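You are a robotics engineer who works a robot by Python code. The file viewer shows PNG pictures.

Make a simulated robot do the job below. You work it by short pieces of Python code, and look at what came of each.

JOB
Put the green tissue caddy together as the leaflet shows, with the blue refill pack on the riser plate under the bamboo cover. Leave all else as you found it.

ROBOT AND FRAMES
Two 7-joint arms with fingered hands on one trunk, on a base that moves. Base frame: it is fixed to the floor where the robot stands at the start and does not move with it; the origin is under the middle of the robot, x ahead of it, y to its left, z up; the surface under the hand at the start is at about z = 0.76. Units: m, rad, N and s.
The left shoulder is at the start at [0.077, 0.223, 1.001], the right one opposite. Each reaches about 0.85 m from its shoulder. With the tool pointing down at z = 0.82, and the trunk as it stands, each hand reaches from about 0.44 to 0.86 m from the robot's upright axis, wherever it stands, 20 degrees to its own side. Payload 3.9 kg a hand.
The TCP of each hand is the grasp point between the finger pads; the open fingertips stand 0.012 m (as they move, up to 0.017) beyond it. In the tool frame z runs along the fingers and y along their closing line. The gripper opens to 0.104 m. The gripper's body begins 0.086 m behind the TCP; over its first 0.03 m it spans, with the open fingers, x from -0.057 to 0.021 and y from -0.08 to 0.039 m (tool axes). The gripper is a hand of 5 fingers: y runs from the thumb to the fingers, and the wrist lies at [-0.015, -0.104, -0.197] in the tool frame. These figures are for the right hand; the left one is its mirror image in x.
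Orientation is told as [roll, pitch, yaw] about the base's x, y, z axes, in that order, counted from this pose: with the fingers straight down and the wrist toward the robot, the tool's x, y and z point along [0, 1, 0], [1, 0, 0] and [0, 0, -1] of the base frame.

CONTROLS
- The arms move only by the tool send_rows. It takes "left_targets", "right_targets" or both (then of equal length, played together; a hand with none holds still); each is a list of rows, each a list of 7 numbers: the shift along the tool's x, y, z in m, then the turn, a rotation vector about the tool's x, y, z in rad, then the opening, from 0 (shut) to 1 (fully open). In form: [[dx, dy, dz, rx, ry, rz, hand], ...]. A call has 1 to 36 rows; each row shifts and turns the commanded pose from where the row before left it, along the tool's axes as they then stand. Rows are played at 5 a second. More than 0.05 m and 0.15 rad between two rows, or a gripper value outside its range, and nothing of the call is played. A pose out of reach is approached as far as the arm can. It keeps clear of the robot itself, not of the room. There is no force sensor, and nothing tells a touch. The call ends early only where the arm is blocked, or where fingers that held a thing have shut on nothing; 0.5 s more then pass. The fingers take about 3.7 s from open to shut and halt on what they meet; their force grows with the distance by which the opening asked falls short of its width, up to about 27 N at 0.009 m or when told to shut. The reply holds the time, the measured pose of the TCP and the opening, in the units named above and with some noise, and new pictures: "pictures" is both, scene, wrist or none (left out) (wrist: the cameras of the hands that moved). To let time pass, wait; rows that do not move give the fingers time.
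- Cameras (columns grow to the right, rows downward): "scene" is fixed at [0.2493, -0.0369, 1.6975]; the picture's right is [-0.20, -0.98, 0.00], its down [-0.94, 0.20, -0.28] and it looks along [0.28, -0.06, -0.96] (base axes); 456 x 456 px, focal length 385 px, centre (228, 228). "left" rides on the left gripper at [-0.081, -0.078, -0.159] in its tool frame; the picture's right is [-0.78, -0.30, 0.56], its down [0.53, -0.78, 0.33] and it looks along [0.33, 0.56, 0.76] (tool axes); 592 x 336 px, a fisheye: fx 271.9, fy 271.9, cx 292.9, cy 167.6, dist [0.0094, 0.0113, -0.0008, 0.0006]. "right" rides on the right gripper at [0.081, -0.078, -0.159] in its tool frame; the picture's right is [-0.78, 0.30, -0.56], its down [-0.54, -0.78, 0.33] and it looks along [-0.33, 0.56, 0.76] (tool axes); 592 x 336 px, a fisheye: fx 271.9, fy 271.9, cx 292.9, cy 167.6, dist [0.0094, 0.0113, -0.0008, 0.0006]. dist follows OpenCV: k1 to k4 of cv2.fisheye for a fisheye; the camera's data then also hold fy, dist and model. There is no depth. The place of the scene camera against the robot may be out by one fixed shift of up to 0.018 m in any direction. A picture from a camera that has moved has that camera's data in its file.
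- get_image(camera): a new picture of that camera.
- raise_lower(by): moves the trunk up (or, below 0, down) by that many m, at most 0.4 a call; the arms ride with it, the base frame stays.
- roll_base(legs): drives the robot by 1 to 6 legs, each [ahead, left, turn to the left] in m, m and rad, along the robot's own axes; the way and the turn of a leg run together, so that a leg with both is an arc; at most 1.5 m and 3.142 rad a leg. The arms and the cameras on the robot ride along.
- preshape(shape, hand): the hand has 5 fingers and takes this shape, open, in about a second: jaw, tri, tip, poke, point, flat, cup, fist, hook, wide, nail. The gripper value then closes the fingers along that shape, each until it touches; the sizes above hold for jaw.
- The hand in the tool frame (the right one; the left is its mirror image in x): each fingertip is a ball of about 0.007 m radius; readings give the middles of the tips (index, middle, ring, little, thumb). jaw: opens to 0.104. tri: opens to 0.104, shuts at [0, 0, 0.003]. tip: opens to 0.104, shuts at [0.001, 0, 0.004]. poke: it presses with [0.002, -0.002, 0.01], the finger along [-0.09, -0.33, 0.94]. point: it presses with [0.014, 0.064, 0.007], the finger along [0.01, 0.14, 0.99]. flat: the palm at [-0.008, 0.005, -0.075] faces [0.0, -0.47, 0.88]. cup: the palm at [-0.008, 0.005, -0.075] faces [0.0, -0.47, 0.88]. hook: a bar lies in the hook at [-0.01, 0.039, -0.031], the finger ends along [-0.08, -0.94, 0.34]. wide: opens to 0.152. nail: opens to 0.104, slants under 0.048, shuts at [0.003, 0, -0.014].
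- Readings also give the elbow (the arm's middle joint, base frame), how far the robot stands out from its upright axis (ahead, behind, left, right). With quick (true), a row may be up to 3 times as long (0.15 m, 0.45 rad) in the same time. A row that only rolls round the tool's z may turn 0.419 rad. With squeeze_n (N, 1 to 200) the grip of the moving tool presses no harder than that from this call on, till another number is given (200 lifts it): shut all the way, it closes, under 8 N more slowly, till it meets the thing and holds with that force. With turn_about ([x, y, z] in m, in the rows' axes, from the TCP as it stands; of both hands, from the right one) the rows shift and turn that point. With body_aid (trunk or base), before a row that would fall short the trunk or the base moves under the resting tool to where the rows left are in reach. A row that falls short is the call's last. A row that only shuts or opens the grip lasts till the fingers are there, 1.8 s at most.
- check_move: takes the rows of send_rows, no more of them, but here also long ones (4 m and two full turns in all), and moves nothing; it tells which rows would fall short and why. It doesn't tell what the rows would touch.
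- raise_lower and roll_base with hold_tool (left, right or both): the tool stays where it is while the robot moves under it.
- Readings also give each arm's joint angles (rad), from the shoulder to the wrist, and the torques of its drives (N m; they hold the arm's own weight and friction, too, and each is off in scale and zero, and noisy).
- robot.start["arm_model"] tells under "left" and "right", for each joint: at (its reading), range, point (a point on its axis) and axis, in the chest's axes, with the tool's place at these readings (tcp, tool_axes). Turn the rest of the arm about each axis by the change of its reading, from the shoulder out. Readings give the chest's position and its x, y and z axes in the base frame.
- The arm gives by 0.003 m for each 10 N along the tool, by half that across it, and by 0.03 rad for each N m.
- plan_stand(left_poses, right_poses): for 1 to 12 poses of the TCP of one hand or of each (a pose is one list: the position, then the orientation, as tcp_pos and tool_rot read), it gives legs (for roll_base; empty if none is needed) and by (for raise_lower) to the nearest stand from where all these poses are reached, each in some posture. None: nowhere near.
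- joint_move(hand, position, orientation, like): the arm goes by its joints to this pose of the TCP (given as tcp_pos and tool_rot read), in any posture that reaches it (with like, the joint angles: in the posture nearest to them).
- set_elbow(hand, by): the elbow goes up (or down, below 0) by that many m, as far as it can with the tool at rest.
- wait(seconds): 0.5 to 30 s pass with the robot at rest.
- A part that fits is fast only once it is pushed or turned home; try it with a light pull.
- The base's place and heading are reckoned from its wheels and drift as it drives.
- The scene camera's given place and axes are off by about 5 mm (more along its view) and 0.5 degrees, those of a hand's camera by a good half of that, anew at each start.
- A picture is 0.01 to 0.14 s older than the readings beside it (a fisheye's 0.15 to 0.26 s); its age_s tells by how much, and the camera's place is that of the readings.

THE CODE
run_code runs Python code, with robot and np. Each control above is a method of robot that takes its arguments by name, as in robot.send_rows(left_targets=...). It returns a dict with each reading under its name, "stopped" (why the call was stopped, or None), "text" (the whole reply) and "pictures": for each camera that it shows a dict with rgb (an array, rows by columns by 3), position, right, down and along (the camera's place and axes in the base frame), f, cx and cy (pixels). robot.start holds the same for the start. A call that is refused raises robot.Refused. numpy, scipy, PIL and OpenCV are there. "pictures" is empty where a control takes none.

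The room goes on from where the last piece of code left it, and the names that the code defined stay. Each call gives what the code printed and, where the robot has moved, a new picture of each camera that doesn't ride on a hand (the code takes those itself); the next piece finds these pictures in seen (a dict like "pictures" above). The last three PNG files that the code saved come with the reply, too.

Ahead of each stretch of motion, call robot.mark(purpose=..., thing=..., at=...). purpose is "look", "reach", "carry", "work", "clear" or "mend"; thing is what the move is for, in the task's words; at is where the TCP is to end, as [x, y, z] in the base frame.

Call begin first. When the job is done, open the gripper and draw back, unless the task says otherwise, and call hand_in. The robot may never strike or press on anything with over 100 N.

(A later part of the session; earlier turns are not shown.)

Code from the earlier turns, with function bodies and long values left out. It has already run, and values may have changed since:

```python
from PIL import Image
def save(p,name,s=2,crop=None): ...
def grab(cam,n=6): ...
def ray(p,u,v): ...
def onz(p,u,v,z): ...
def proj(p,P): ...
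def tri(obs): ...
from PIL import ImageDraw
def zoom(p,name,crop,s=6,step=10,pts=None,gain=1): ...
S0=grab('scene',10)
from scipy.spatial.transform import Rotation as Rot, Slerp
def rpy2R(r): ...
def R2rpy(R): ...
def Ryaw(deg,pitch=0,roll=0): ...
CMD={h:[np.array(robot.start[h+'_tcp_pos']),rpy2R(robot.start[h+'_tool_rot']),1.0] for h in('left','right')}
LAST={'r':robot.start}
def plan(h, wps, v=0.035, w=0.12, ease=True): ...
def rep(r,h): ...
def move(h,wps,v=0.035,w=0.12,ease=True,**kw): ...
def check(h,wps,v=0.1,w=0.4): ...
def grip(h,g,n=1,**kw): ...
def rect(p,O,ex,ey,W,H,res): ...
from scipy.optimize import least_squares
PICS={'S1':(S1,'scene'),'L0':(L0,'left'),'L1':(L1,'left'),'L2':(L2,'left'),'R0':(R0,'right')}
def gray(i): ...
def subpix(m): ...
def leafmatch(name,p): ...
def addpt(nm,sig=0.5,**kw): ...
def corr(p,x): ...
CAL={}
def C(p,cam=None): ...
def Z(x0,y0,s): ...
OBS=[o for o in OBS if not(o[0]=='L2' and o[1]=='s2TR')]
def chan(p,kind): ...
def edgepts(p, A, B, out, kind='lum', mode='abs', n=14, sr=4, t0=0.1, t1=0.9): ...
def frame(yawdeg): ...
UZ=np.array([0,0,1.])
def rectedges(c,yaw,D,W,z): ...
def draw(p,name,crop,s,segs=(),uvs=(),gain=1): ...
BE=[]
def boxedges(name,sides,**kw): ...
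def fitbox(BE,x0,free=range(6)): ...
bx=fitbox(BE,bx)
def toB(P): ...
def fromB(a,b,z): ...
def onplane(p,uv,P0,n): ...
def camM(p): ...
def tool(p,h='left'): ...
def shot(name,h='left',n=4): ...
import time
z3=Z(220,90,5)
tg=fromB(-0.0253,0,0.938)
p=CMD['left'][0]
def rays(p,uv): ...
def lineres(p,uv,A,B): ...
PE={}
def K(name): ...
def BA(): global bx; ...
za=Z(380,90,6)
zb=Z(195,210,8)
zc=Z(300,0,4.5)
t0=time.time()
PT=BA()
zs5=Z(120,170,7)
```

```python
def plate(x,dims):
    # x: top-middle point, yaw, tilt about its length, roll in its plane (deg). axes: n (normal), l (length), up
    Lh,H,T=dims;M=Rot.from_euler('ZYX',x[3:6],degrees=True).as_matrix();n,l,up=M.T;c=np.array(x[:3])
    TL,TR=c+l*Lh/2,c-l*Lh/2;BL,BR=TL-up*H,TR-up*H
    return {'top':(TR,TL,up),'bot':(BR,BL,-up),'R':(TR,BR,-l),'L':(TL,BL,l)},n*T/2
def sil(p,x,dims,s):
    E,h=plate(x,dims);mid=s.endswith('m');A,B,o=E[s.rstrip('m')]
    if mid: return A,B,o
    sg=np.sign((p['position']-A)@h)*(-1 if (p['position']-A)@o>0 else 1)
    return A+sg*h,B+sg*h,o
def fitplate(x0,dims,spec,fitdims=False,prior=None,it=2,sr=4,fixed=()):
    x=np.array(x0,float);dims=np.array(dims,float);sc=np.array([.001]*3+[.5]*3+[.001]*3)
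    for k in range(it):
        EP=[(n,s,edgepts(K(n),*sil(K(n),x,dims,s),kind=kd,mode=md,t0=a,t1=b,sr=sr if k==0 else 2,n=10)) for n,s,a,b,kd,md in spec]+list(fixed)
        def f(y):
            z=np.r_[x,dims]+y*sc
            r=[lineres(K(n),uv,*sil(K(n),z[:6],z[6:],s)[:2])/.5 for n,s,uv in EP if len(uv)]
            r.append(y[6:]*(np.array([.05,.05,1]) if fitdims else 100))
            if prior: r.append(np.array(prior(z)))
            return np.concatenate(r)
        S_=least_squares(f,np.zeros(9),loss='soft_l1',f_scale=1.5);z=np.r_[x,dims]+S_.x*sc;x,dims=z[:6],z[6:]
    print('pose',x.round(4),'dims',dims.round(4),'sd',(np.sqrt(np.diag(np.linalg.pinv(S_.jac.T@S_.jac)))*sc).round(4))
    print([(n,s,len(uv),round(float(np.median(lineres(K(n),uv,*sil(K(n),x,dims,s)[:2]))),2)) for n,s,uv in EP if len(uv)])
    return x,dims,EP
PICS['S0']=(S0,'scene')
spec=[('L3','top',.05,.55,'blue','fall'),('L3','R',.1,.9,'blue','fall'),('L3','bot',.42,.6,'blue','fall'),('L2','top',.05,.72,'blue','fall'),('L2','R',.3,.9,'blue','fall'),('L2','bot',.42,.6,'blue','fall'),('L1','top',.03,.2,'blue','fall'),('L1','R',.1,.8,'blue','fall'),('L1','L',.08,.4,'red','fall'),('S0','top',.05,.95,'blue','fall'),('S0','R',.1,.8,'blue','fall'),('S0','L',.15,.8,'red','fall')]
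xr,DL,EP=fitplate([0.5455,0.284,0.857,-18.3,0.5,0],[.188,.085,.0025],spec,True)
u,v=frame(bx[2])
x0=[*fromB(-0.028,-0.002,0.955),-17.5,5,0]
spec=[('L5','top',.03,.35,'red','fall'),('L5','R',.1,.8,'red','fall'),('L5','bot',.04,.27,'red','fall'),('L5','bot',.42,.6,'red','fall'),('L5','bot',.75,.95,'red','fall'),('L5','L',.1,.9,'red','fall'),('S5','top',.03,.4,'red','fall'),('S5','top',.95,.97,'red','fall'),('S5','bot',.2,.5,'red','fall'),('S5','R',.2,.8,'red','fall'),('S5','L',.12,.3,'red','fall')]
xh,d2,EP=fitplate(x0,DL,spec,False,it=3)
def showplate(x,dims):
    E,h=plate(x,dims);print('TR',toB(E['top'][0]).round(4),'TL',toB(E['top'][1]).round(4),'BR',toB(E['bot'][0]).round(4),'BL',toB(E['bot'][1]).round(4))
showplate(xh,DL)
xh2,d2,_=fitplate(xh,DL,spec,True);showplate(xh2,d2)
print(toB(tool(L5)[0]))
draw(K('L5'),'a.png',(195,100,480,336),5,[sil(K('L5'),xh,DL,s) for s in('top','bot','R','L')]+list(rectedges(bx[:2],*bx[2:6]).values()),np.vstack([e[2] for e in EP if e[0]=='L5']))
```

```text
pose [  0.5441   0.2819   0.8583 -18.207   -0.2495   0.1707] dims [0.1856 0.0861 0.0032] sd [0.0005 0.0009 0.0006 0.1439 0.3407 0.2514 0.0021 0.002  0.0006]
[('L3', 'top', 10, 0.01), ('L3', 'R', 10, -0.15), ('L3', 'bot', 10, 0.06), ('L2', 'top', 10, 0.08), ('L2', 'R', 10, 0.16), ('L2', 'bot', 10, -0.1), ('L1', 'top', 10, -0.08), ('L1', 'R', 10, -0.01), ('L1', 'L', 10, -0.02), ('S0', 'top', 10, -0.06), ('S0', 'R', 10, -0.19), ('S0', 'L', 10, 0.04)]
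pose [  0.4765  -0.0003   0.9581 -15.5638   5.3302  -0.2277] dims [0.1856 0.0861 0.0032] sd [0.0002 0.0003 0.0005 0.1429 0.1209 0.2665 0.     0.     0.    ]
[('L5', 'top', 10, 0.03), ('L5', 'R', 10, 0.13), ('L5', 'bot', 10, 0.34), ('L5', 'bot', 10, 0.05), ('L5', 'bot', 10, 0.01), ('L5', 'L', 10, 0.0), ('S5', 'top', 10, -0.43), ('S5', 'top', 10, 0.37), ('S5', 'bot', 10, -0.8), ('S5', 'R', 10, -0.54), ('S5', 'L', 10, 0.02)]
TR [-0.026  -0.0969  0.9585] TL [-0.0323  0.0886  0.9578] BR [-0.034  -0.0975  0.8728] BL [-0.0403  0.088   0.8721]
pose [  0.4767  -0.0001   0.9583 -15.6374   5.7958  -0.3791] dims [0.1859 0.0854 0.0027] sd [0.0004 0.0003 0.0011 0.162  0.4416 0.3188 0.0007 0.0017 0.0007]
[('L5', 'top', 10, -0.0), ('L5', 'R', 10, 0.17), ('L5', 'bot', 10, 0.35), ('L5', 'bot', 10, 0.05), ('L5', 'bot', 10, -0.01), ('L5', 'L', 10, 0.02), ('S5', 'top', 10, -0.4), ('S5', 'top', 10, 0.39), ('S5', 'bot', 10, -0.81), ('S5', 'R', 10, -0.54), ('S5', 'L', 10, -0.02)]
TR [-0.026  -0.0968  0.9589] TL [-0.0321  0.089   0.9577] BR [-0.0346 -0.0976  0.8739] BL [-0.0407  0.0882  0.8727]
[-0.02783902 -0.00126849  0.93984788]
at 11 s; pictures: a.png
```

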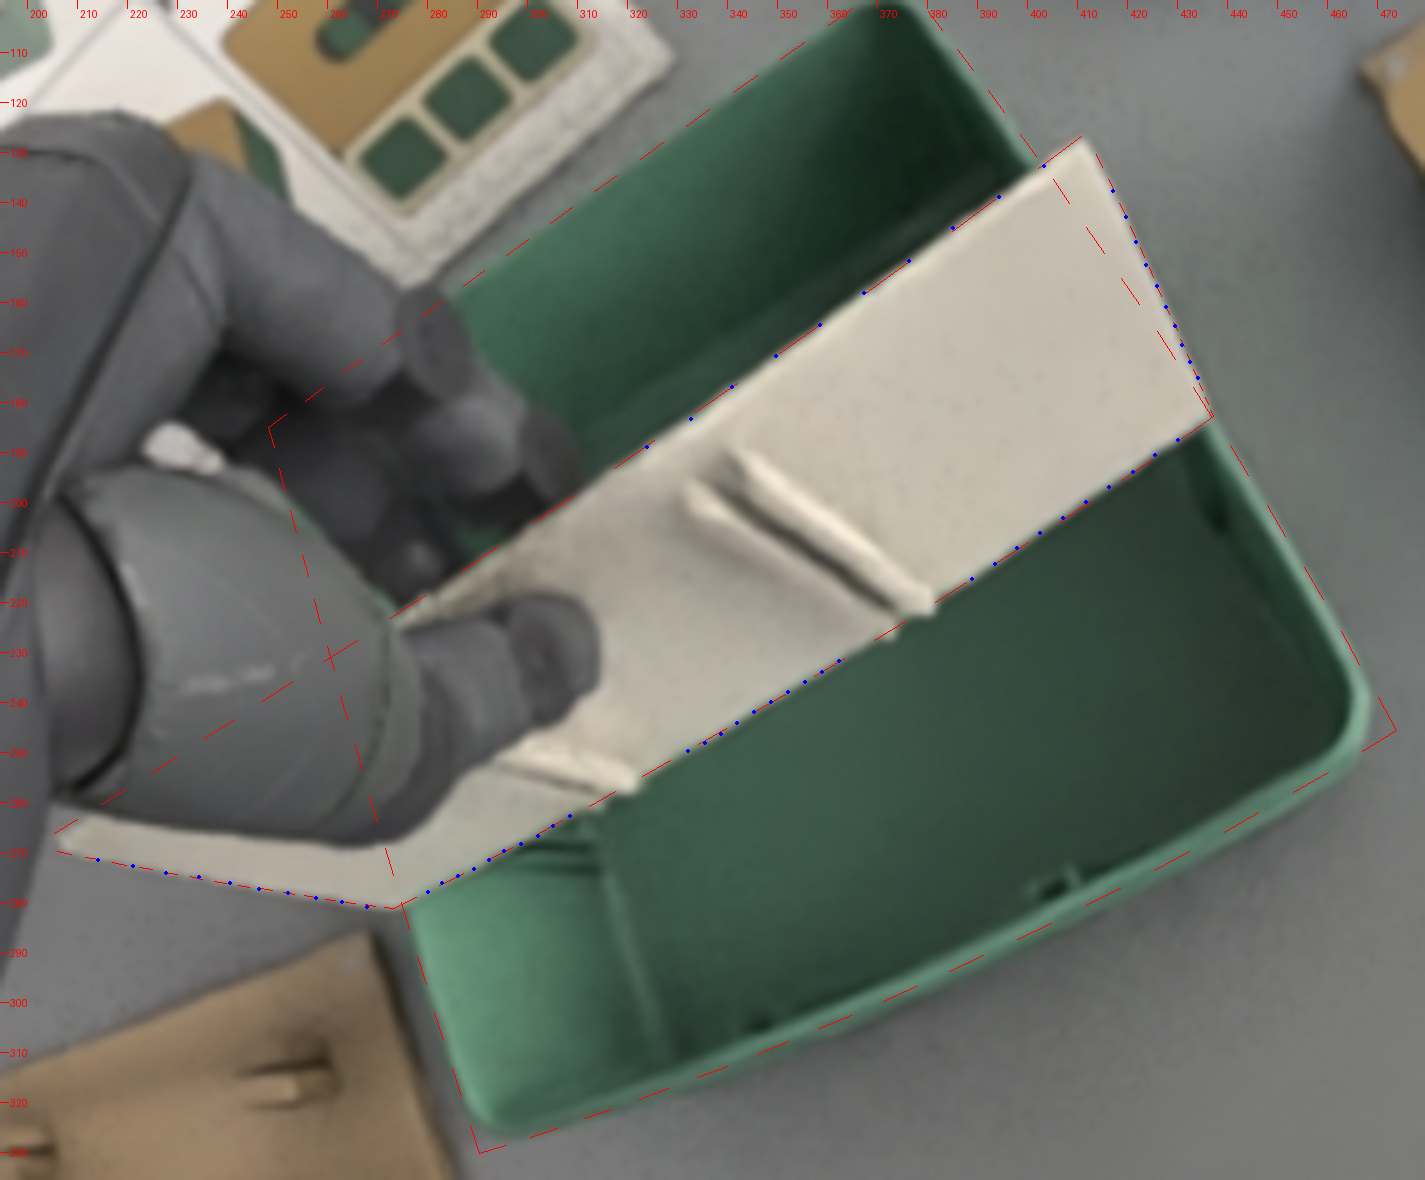

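```python
def ortho(name,O_,e1,e2,r1,r2,res=0.0002,gain=1,tick=0.01,segs=()):
    # picture right = e1 (r1 range), picture up = e2 (r2 range)
    W=int((r1[1]-r1[0])/res);H=int((r2[1]-r2[0])/res)
    im=rect(K(name),np.array(O_)+r1[0]*e1+r2[1]*e2,e1,-e2,W,H,res)
    im=Image.fromarray(np.clip(im*float(gain),0,255).astype(np.uint8));d=ImageDraw.Draw(im)
    for a in np.arange(np.ceil(r1[0]/tick),r1[1]/tick)*tick:
        x=(a-r1[0])/res;d.line([x,0,x,8],fill='red');d.text((x-6,9),'%d'%round(a*1000),fill='red')
        for b in np.arange(np.ceil(r2[0]/tick),r2[1]/tick)*tick:
            y=(r2[1]-b)/res;d.rectangle([x-.5,y-.5,x+.5,y+.5],fill='red')
    for b in np.arange(np.ceil(r2[0]/tick),r2[1]/tick)*tick:
        y=(r2[1]-b)/res;d.line([0,y,8,y],fill='red');d.text((10,y-5),'%d'%round(b*1000),fill='red')
    d.text((W-30,H-12),name,fill='yellow')
    return np.array(im)
def cat(ims,name,ax=1): Image.fromarray(np.concatenate(ims,ax)).save(name)
u,v=frame(bx[2])
cat([ortho('L0',fromB(0,0.0925,0),u,UZ,(-.05,0),(.755,.86),.000125,1.3),ortho('L5',fromB(0,0.0925,0),u,UZ,(-.05,0),(.755,.86),.000125,1.3),ortho('L1',fromB(0,-0.0925,0),u,UZ,(-.05,0),(.755,.86),.000125,2.5)],'a.png')
cat([ortho(n,fromB(0,0,0.846),-v,u,(-.11,.11),(-.11,0),.00025,1.8) for n in('L0','L1')],'b.png',0)
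E,h=plate(xr,DL);nn,ll=frame(xr[3])
cat([ortho(n,xr[:3]-nn*0.0055,-ll,UZ,(0,.06),(-.095,.005),.000125,1.2) for n in('L2','L3')],'c.png')
```

```text
at 11 s; pictures: a.png, b.png, c.png
```

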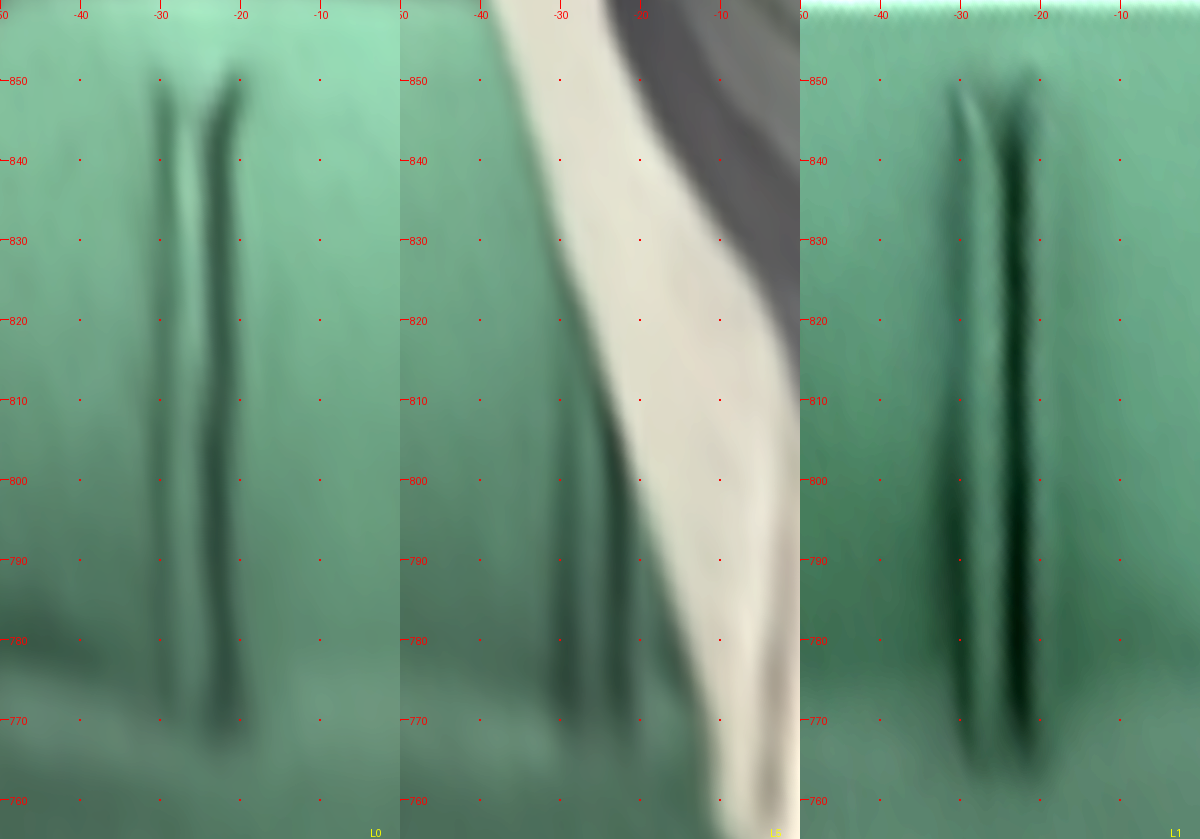

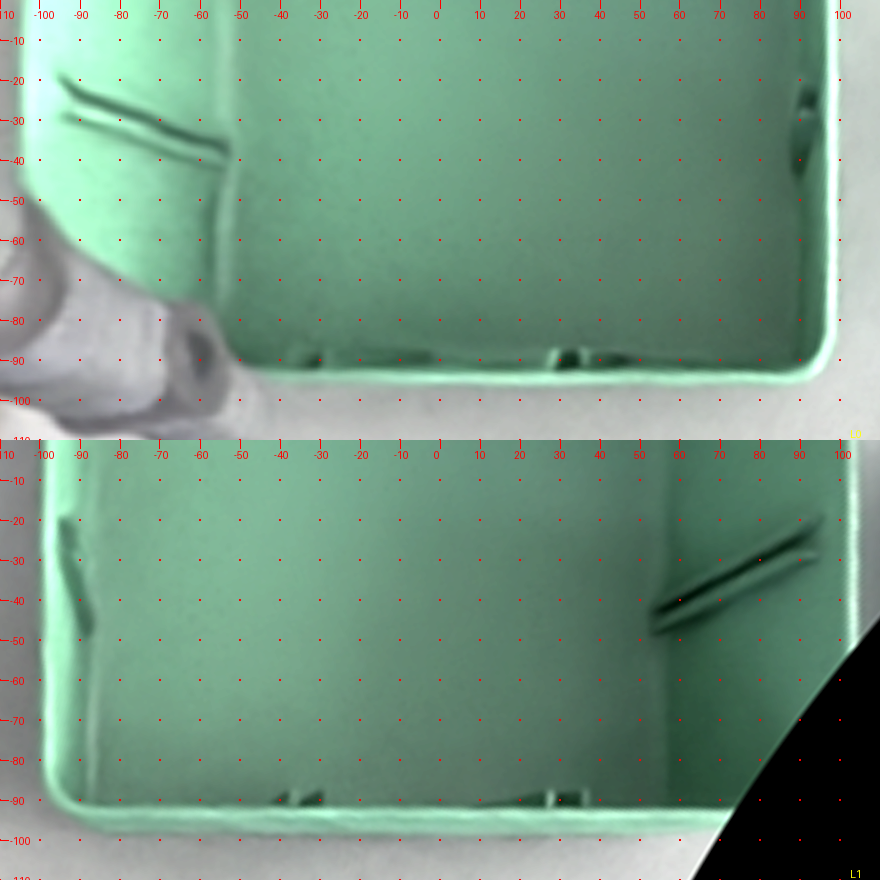

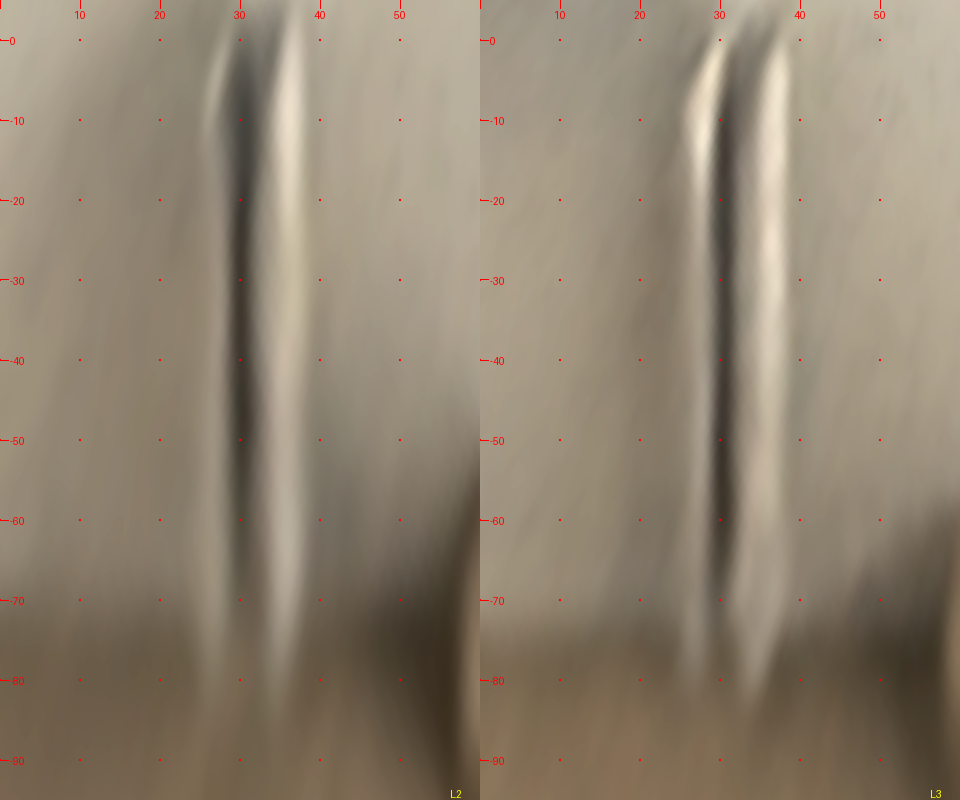

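```python
def RM(x): return Rot.from_euler('ZYX',x[3:6],degrees=True).as_matrix()
def retarget(h,xnow,xwant):
    dR=RM(xwant)@RM(xnow).T
    return np.array(xwant[:3])+dR@(CMD[h][0]-xnow[:3]),dR@CMD[h][1]
DL=np.array([0.1858,0.0857,0.003]);GA=-0.0248
xw=np.array([*fromB(GA,0,0.9445),bx[2],0,0])
p,R_=retarget('left',(xh+xh2)/2,xw);print(p,np.degrees(R2rpy(R_)))
move('left',[(p,R_,None)],v=0.008,w=0.04)
time.sleep(0.5);shot('L6');shot('S6','scene')
def refine(name,sides,leaf=True):
    # per-picture pose from the known leaflet points and the box rim
    p,cam=PICS[name];n0=len(OBS)
    if leaf: leafmatch(name,C(p,cam))
    boxedges(name,sides,sr=3)
    ob=[o for o in OBS if o[0]==name and o[1] in PT];ps=np.array([.0005]*3+[.003]*3);E=rectedges(bx[:2],*bx[2:6])
    def f(e):
        q=corr(p,CAL[cam]+e*ps);r=[e]
        if ob: r.append(((proj(q,np.array([PT[o[1]] for o in ob]))-np.array([o[2] for o in ob]))/.5).ravel())
        r+=[lineres(q,uv,*E[s][:2])/.7 for n,s,uv in BE if n==name and len(uv)];return np.concatenate(r)
    s=least_squares(f,np.zeros(6),loss='soft_l1',f_scale=2);PE[name]=s.x*ps
    print('PE',(PE[name]*1000).round(1),[(sd,len(uv),round(float(np.median(lineres(K(n),uv,*E[sd][:2]))),2)) for n,sd,uv in BE if n==name and len(uv)])
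refine('L6',[('far',.35,.88),('right',.08,.3),('right',.68,.92),('left',.72,.92)])
def spc(l,s): return [(l if a=='L5' else s,*b) for a,*b in spec]
x6,_,EP=fitplate(xw,DL,spc('L6','S6'),it=3);showplate(x6,DL)
draw(K('L6'),'a.png',(195,100,480,336),5,[sil(K('L6'),x6,DL,s) for s in('top','bot','R','L')]+list(rectedges(bx[:2],*bx[2:6]).values()),np.vstack([e[2] for e in EP if e[0]=='L6']))
draw(K('S6'),'b.png',(120,170,260,300),7,[sil(K('S6'),x6,DL,s) for s in('top','bot','R','L')],np.vstack([e[2] for e in EP if e[0]=='S6']))
```

```text
[0.48899202 0.00493669 0.92479566] [  0.49934765  -5.54885679 -19.51006788]
left t 12.6 pos [0.488, 0.006, 0.9256] rot [  0.7  -5.6 -19.3] w 0.0 err mm [-1.   1.1  0.8] stopped None
   q [1.887, 0.459, -1.269, 2.07, 1.08, -1.6, 1.199] tau [13.85, 1.4, 5.53, -0.64, -0.97, 0.45, -0.15] elbow [0.3792, 0.3487, 1.032]
L6 tcp [0.488  0.0064 0.9262] rpy [  0.84  -5.62 -19.29] err mm [-1.   1.5  1.4] deg [ 0.29 -0.17  0.25]
L6 51
PE [ 0.3 -0.5 -2.5 -2.7  4.9 -3.9] [('far', 14, 0.1), ('right', 14, 0.33), ('left', 2, 2.29)]
pose [  0.4819   0.0016   0.9432 -20.4578   0.4967  -0.1834] dims [0.1858 0.0857 0.003 ] sd [0.0003 0.0003 0.0005 0.1435 0.1336 0.2851 0.     0.     0.    ]
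[('L6', 'top', 10, -0.1), ('L6', 'R', 10, -0.26), ('L6', 'bot', 10, -0.1), ('L6', 'bot', 10, -0.11), ('L6', 'bot', 10, 0.09), ('L6', 'L', 10, -0.04), ('S6', 'top', 10, 0.75), ('S6', 'top', 10, 0.34), ('S6', 'bot', 10, 0.51), ('S6', 'R', 10, 0.28), ('S6', 'L', 10, 0.33)]
TR [-0.0294 -0.0935  0.9435] TL [-0.0197  0.0921  0.9429] BR [-0.0302 -0.0937  0.8578] BL [-0.0205  0.0918  0.8572]
at 13 s; pictures: scene, a.png, b.png
```

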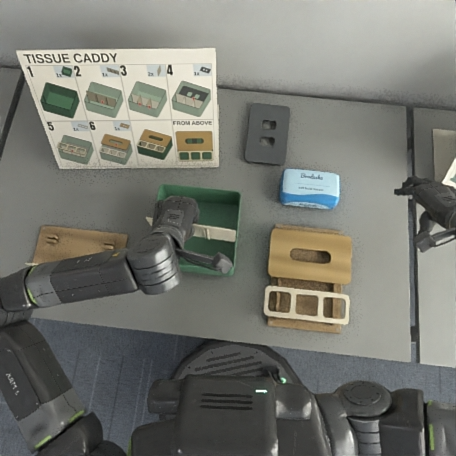

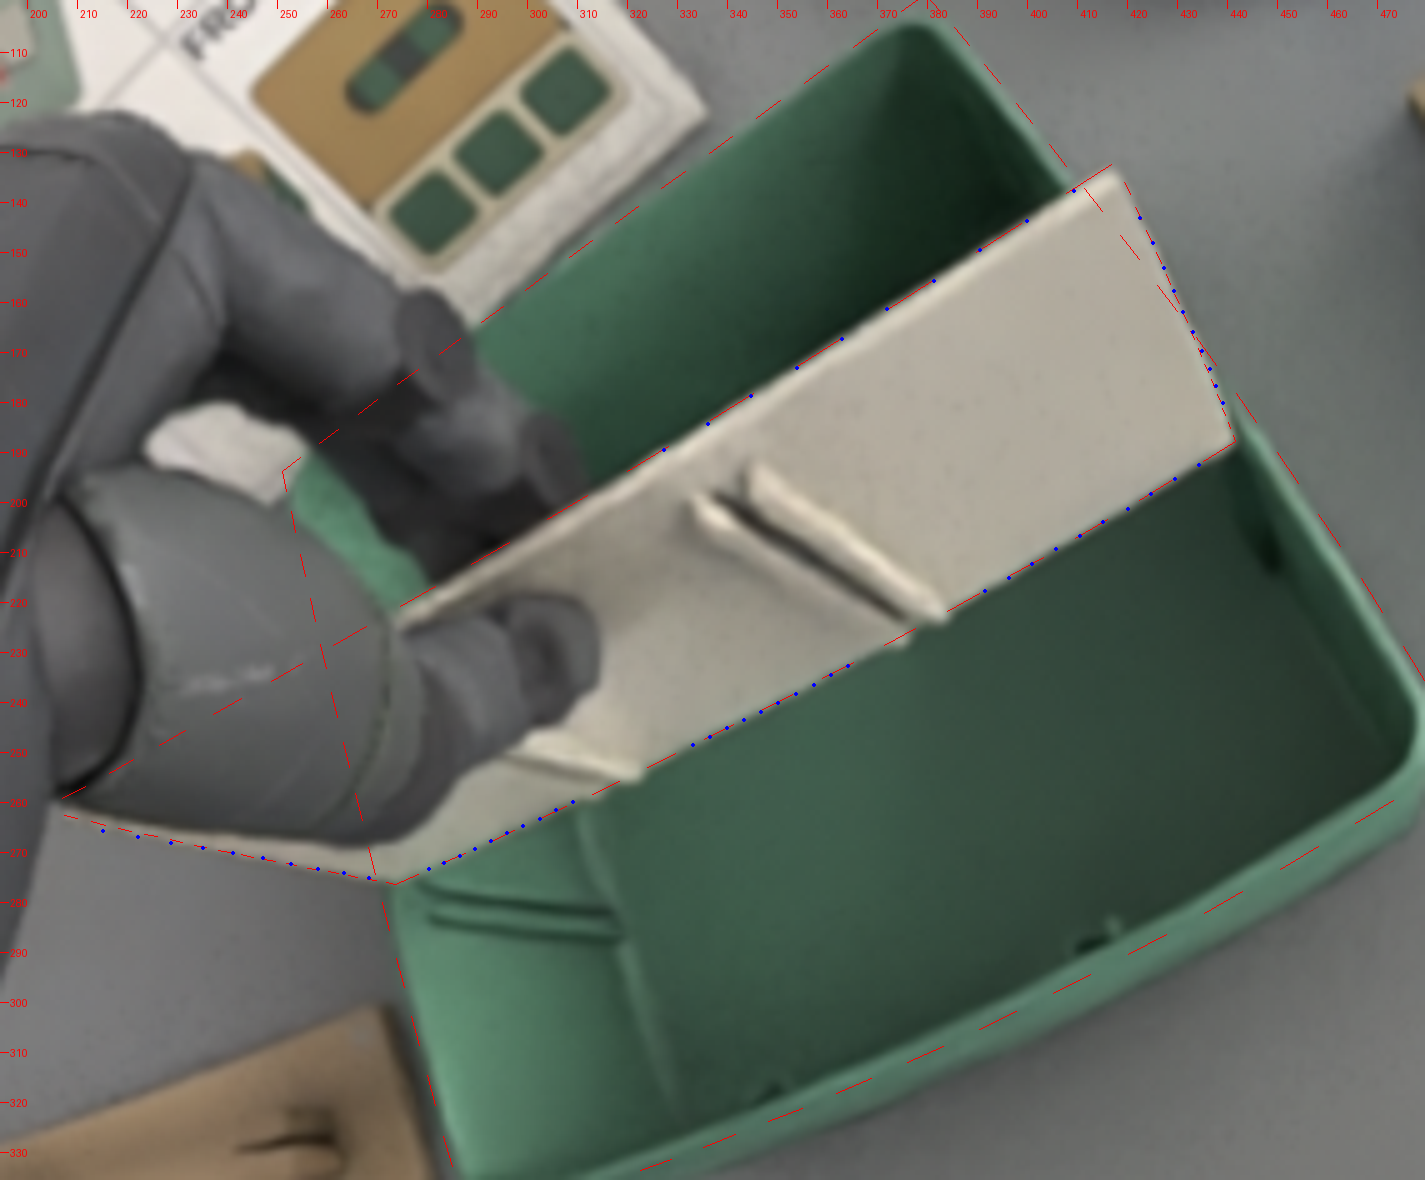

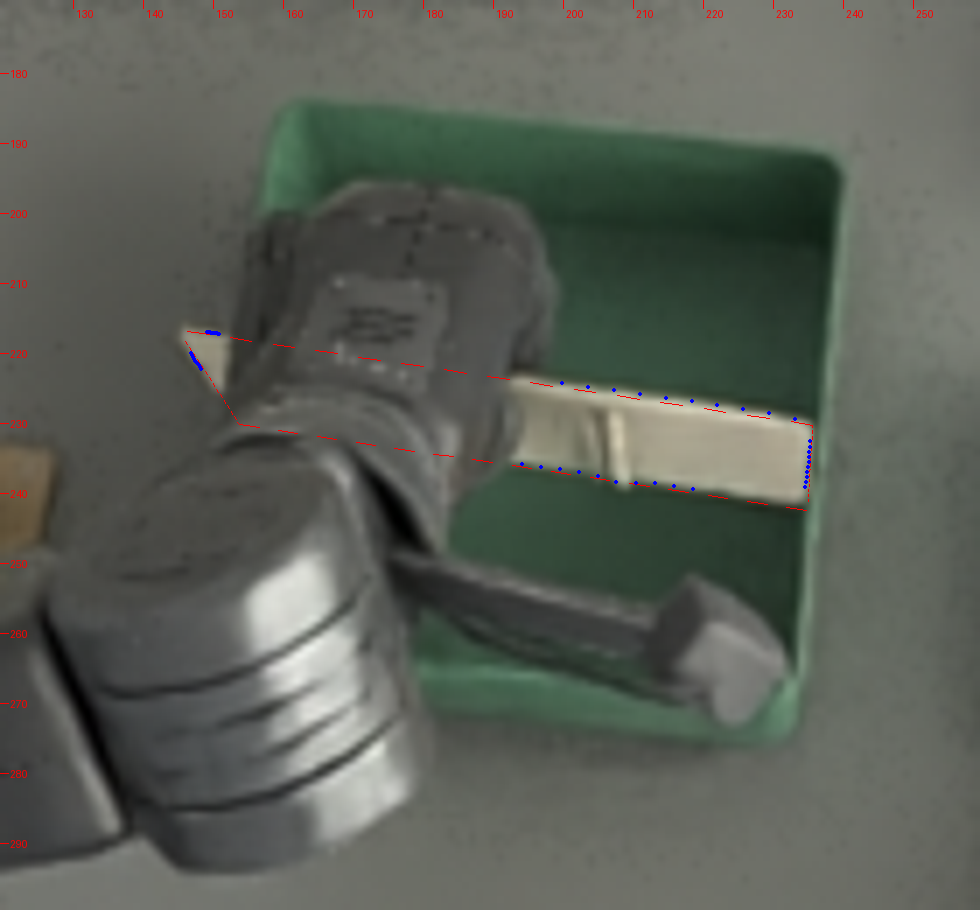

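```python
print(L5['r']['left_fingertips'],L6['r']['left_fingertips'],L5['age_s'],L6['age_s'])
r=robot.wait(seconds=0.5);LAST['r']=r;rep(r,'left');print(r['left_fingertips'])
shot('L7');shot('S7','scene')
BE=[b for b in BE if b[0]!='L6']
refine('L7',[('far',.35,.88),('right',.08,.3),('right',.68,.92),('left',.08,.33)])
print(np.abs(L7['rgb'].astype(float)-L6['rgb']).mean())
x7,_,EP=fitplate(x6,DL,spc('L7','S7'),it=3);showplate(x7,DL)
draw(K('L7'),'a.png',(195,100,500,336),4.5,[sil(K('L7'),x7,DL,s) for s in('top','bot','R','L')]+list(rectedges(bx[:2],*bx[2:6]).values()),np.vstack([e[2] for e in EP+BE if e[0]=='L7']))
Image.fromarray(np.clip(128+3*(L7['rgb'].astype(float)-L6['rgb']),0,255).astype(np.uint8)).resize((1184,672)).save('b.png')
```

```text
[[-0.0101, 0.0054, 0.0033], [0.0058, 0.0061, 0.0039], [0.0268, -0.0033, -0.065], [0.0363, -0.0055, -0.0711], [-0.0005, -0.0059, 0.0034]] [[-0.0101, 0.0054, 0.0033], [0.0058, 0.0061, 0.0039], [0.0268, -0.0033, -0.065], [0.0363, -0.0055, -0.0711], [-0.0005, -0.0059, 0.0034]] 0.234 0.218
left t 13.1 pos [0.4881, 0.0064, 0.9259] rot [  0.7  -5.6 -19.3] w 0.0 err mm [-0.9  1.5  1.1] stopped None
   q [1.887, 0.461, -1.267, 2.07, 1.08, -1.6, 1.199] tau [14.27, 0.93, 5.55, -1.09, -0.87, 0.39, -0.12] elbow [0.3756, 0.353, 1.0278]
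[[-0.0101, 0.0054, 0.0033], [0.0058, 0.0061, 0.0039], [0.0268, -0.0033, -0.065], [0.0363, -0.0055, -0.0711], [-0.0005, -0.0059, 0.0034]]
L7 tcp [0.4881 0.0069 0.9265] rpy [  0.82  -5.62 -19.29] err mm [-0.9  1.9  1.7] deg [ 0.28 -0.18  0.25]
L7 52
PE [ 1.2 -0.3 -1.6  1.4  1.2 -4.4] [('far', 14, -0.02), ('right', 14, 0.25), ('left', 13, -0.07)]
3.403580477799228
pose [  0.4828   0.002    0.9432 -20.5876   0.0881  -0.2765] dims [0.1858 0.0857 0.003 ] sd [0.0003 0.0003 0.0005 0.1365 0.127  0.2693 0.     0.     0.    ]
[('L7', 'top', 10, -0.11), ('L7', 'R', 10, -0.25), ('L7', 'bot', 10, -0.0), ('L7', 'bot', 10, -0.1), ('L7', 'bot', 10, -0.0), ('L7', 'L', 10, -0.15), ('S7', 'top', 10, 0.6), ('S7', 'top', 10, 0.29), ('S7', 'bot', 10, 0.25), ('S7', 'R', 10, 0.6), ('S7', 'L', 10, 0.29)]
TR [-0.0289 -0.0929  0.9437] TL [-0.0188  0.0927  0.9428] BR [-0.0291 -0.0933  0.858 ] BL [-0.019   0.0923  0.8571]
at 13 s; pictures: scene, a.png, b.png
```

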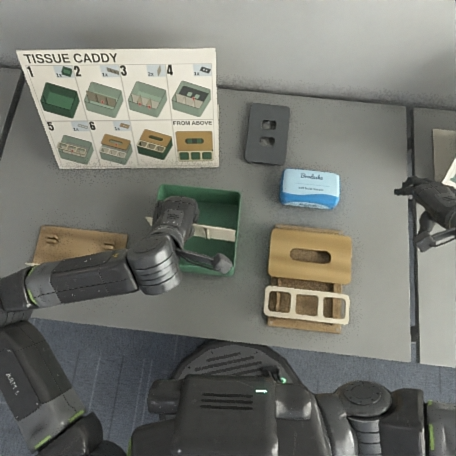

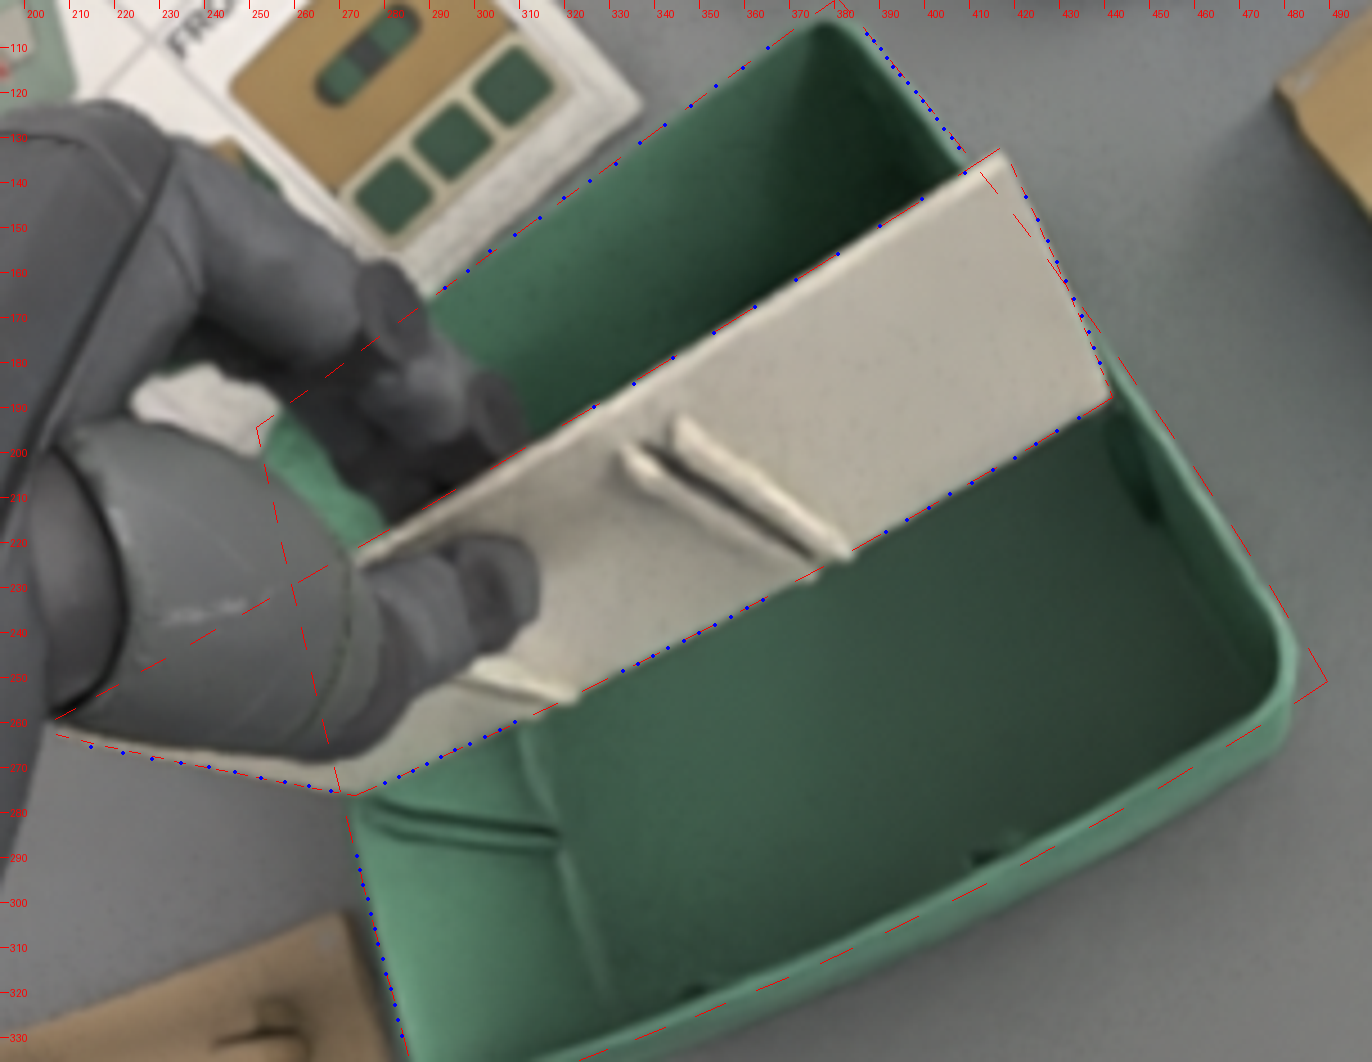

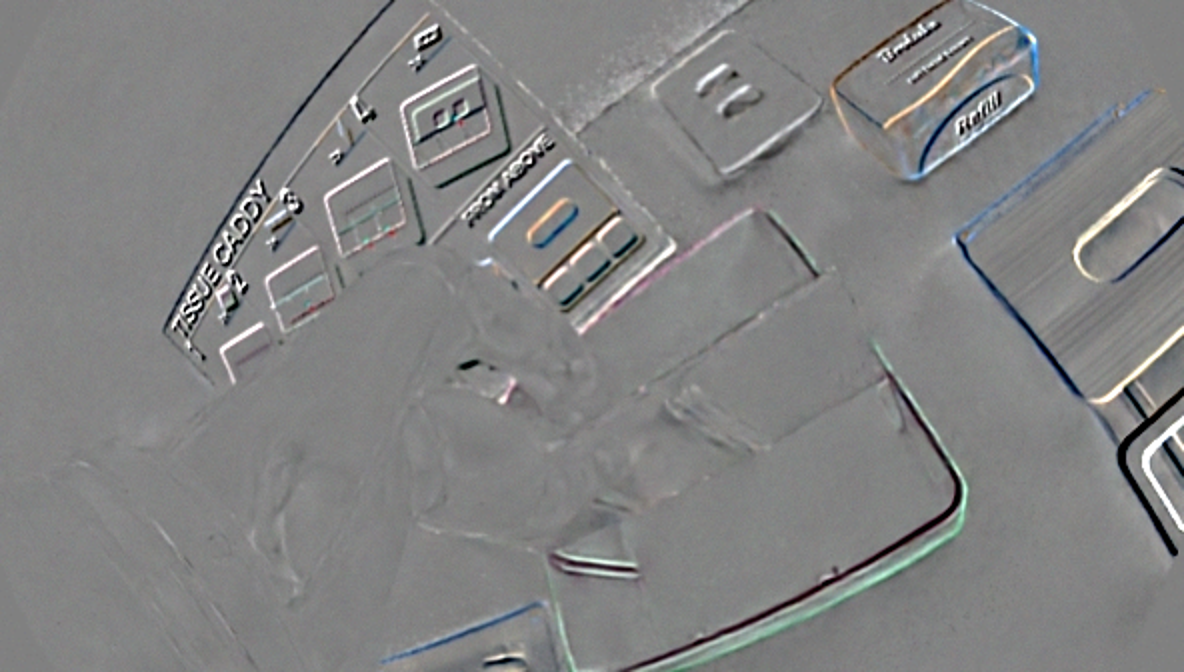

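```python
def move(h,wps,v=0.035,w=0.12,ease=True,settle=1,**kw):
    rows,end=plan(h,wps,v,w,ease);rows+=[[0,0,0,0,0,0,end[2]]]*settle
    r=robot.send_rows(**{h+'_targets':rows},**kw);CMD[h]=end;LAST['r']=r;rep(r,h)
    if r['stopped']: print(r['text'])
    return r
xw=np.array([*fromB(GA,0,0.9420),bx[2],0,0])
p,R_=retarget('left',x7,xw);print(p,np.degrees(R2rpy(R_)))
move('left',[(p,R_,None)],v=0.004,w=0.02,settle=2)
shot('L8');shot('S8','scene')
SD=[('far',.35,.88),('right',.08,.3),('right',.68,.92),('left',.08,.33)]
refine('L8',SD)
x8,_,EP=fitplate(xw,DL,spc('L8','S8'),it=3);showplate(x8,DL)
draw(K('L8'),'a.png',(195,100,500,336),4.5,[sil(K('L8'),x8,DL,s) for s in('top','bot','R','L')],np.vstack([e[2] for e in EP+BE if e[0]=='L8']))
zoom(L8,'b.png',(255,250,335,310),12);zoom(L8,'c.png',(410,160,480,230),12,gain=1.6)
```

```text
[0.48799827 0.00572675 0.92358149] [  0.77547709  -5.64204994 -16.4213527 ]
left t 14.4 pos [0.4874, 0.0055, 0.9251] rot [  0.9  -5.5 -16.8] w 0.0 err mm [-0.6 -0.2  1.5] stopped None
   q [1.892, 0.447, -1.274, 2.068, 1.072, -1.635, 1.244] tau [14.21, 0.27, 5.49, -1.1, -0.87, 0.38, -0.13] elbow [0.3769, 0.3478, 1.0353]
L8 tcp [0.4871 0.0071 0.9266] rpy [  0.88  -5.5  -16.63] err mm [-0.9  1.3  3. ] deg [ 0.14  0.11 -0.2 ]
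L8 50
PE [ 1.  -0.4 -0.9  0.2  1.2 -3.7] [('far', 14, -0.04), ('right', 14, 0.06), ('right', 14, 0.13), ('left', 14, -0.05)]
pose [  0.4826   0.0021   0.9429 -17.683    0.2729  -0.1807] dims [0.1858 0.0857 0.003 ] sd [0.0002 0.0003 0.0005 0.1348 0.1237 0.267  0.     0.     0.    ]
[('L8', 'top', 10, -0.1), ('L8', 'R', 10, -0.25), ('L8', 'bot', 10, 0.0), ('L8', 'bot', 10, -0.1), ('L8', 'bot', 10, -0.0), ('L8', 'L', 10, -0.15), ('S8', 'top', 10, 0.4), ('S8', 'top', 10, 0.39), ('S8', 'bot', 10, 0.1), ('S8', 'R', 10, 0.75), ('S8', 'L', 10, 0.39)]
TR [-0.0244 -0.093   0.9432] TL [-0.0237  0.0928  0.9426] BR [-0.0248 -0.0932  0.8575] BL [-0.0241  0.0926  0.8569]
at 14 s; pictures: scene, a.png, b.png, c.png
```

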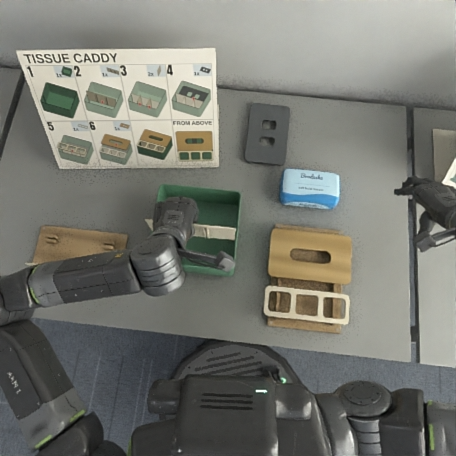

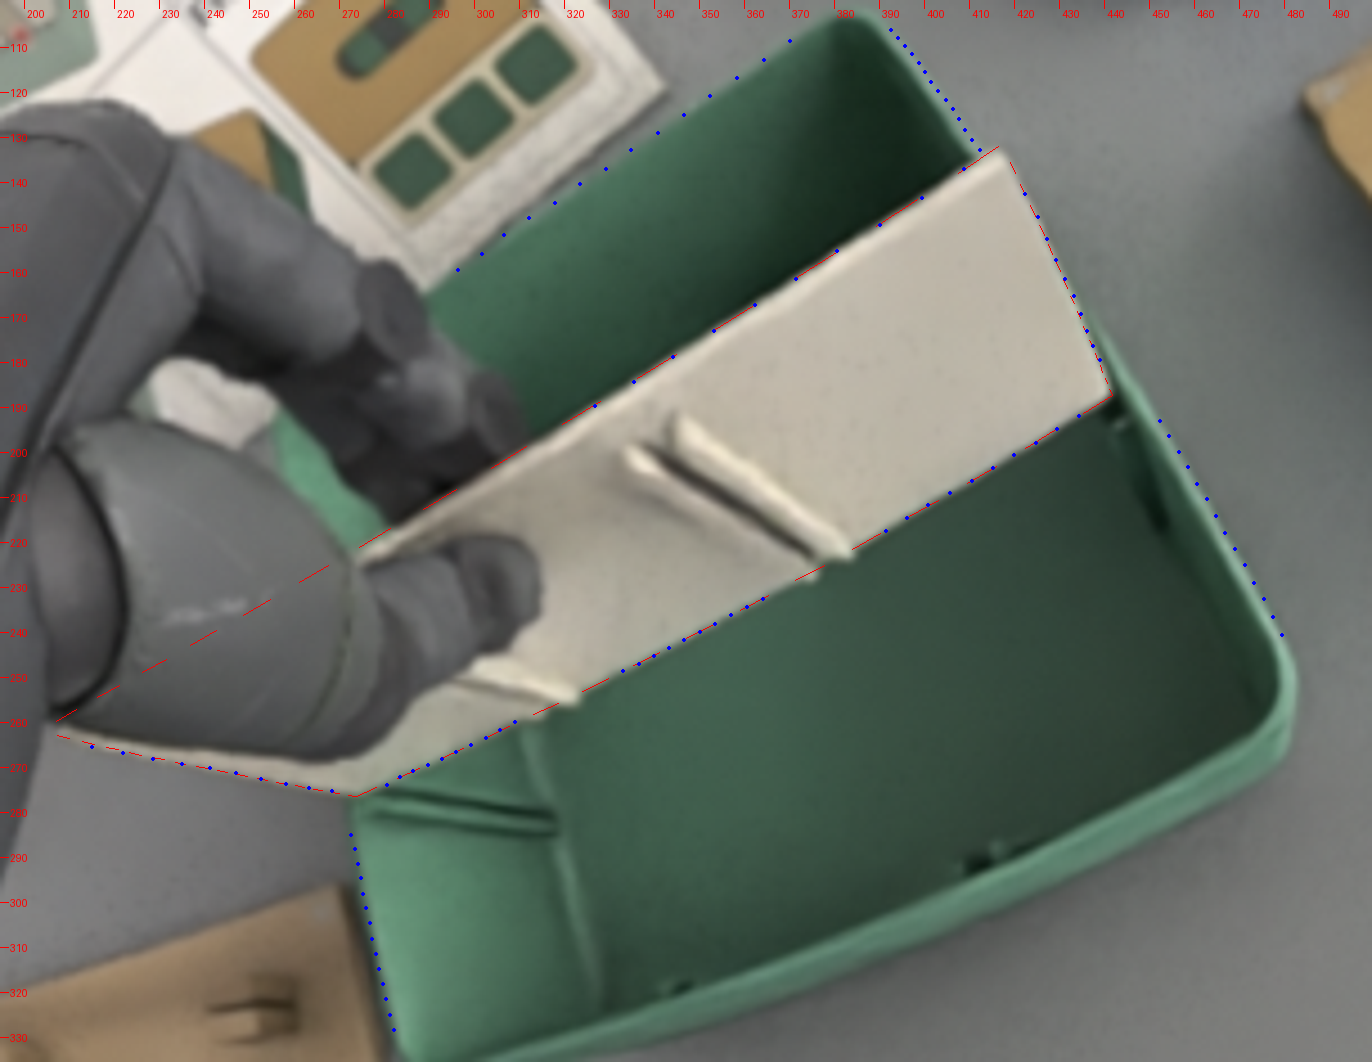

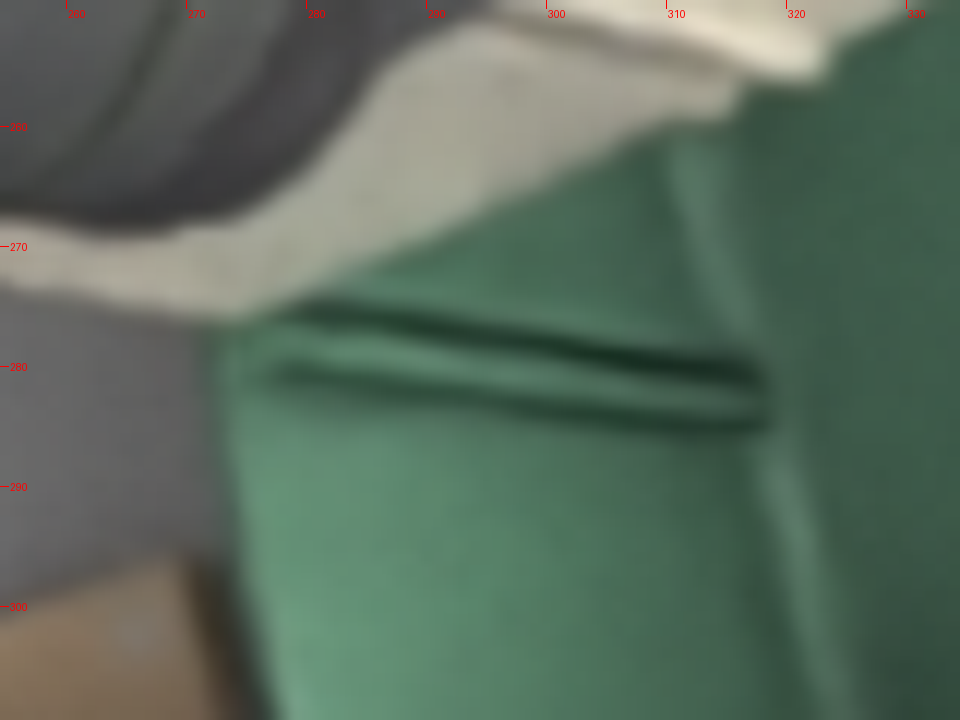

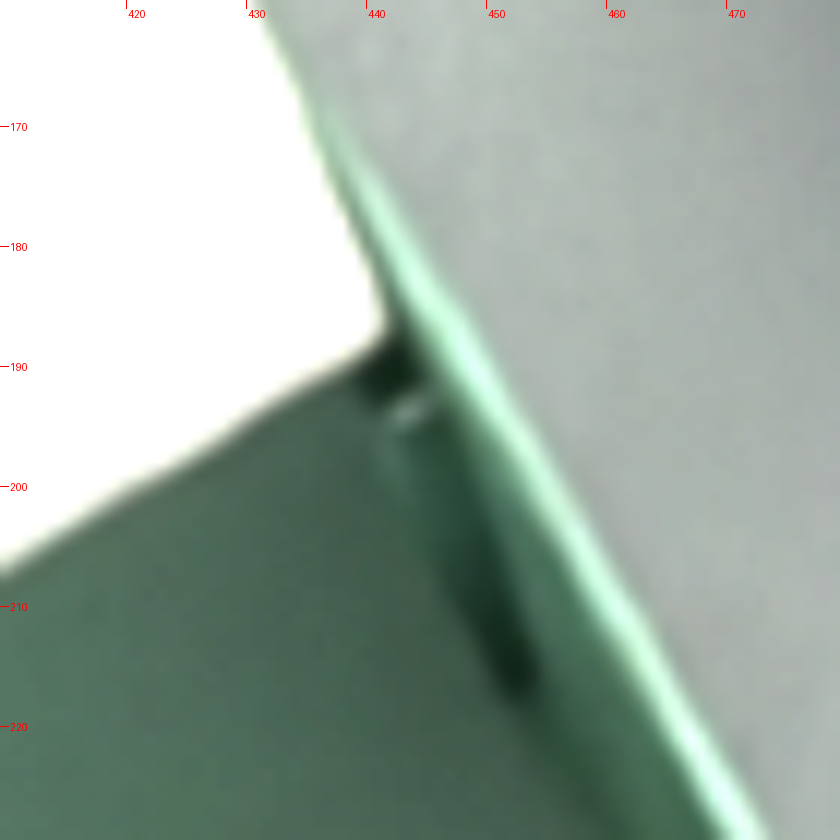

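```python
move('left',[(CMD['left'][0]-0.0003*u+[0,0,-0.03],None,None)],v=0.006,settle=1)
shot('L9');shot('S9','scene');refine('L9',SD)
x=x8.copy();x[2]-=0.03
x9,_,EP=fitplate(x,DL,spc('L9','S9'),it=3);showplate(x9,DL)
draw(K('L9'),'a.png',(195,60,520,336),4.2,[sil(K('L9'),x9,DL,s) for s in('top','bot','R','L')],np.vstack([e[2] for e in EP+BE if e[0]=='L9']))
```

```text
left t 16.3 pos [0.4875, 0.0057, 0.9069] rot [  0.6  -6.4 -16.2] w 0.0 err mm [-0.2 -0.1 13.3] stopped None
   q [1.859, 0.456, -1.314, 2.096, 1.011, -1.609, 1.281] tau [4.73, -0.35, -2.79, 0.69, 2.26, -0.19, -0.27] elbow [0.3771, 0.3494, 1.024]
L9 tcp [0.4866 0.0056 0.9083] rpy [  0.63  -6.39 -16.21] err mm [-1.1 -0.2 14.7] deg [-0.35 -0.68  0.19]
L9 55
PE [-2.9  0.8  0.2 -0.6  3.6 -0.2] [('far', 14, 0.12), ('right', 14, -0.81), ('left', 14, 0.35)]
pose [  0.4856   0.007    0.9267 -16.5278   1.3826  -6.319 ] dims [0.1858 0.0857 0.003 ] sd [0.0002 0.0003 0.0004 0.1304 0.1315 0.2538 0.     0.     0.    ]
[('L9', 'top', 10, 0.0), ('L9', 'R', 10, 0.07), ('L9', 'bot', 10, -0.15), ('L9', 'bot', 10, -0.21), ('L9', 'bot', 10, 0.22), ('L9', 'L', 10, 0.12), ('S9', 'top', 10, -0.05), ('S9', 'top', 10, 0.22), ('S9', 'bot', 10, 0.44), ('S9', 'R', 10, -0.74), ('S9', 'L', 10, 0.35)]
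TR [-0.0209 -0.0868  0.9369] TL [-0.0244  0.0979  0.9165] BR [-0.0228 -0.0962  0.8518] BL [-0.0263  0.0884  0.8313]
at 16 s; pictures: scene, a.png
```

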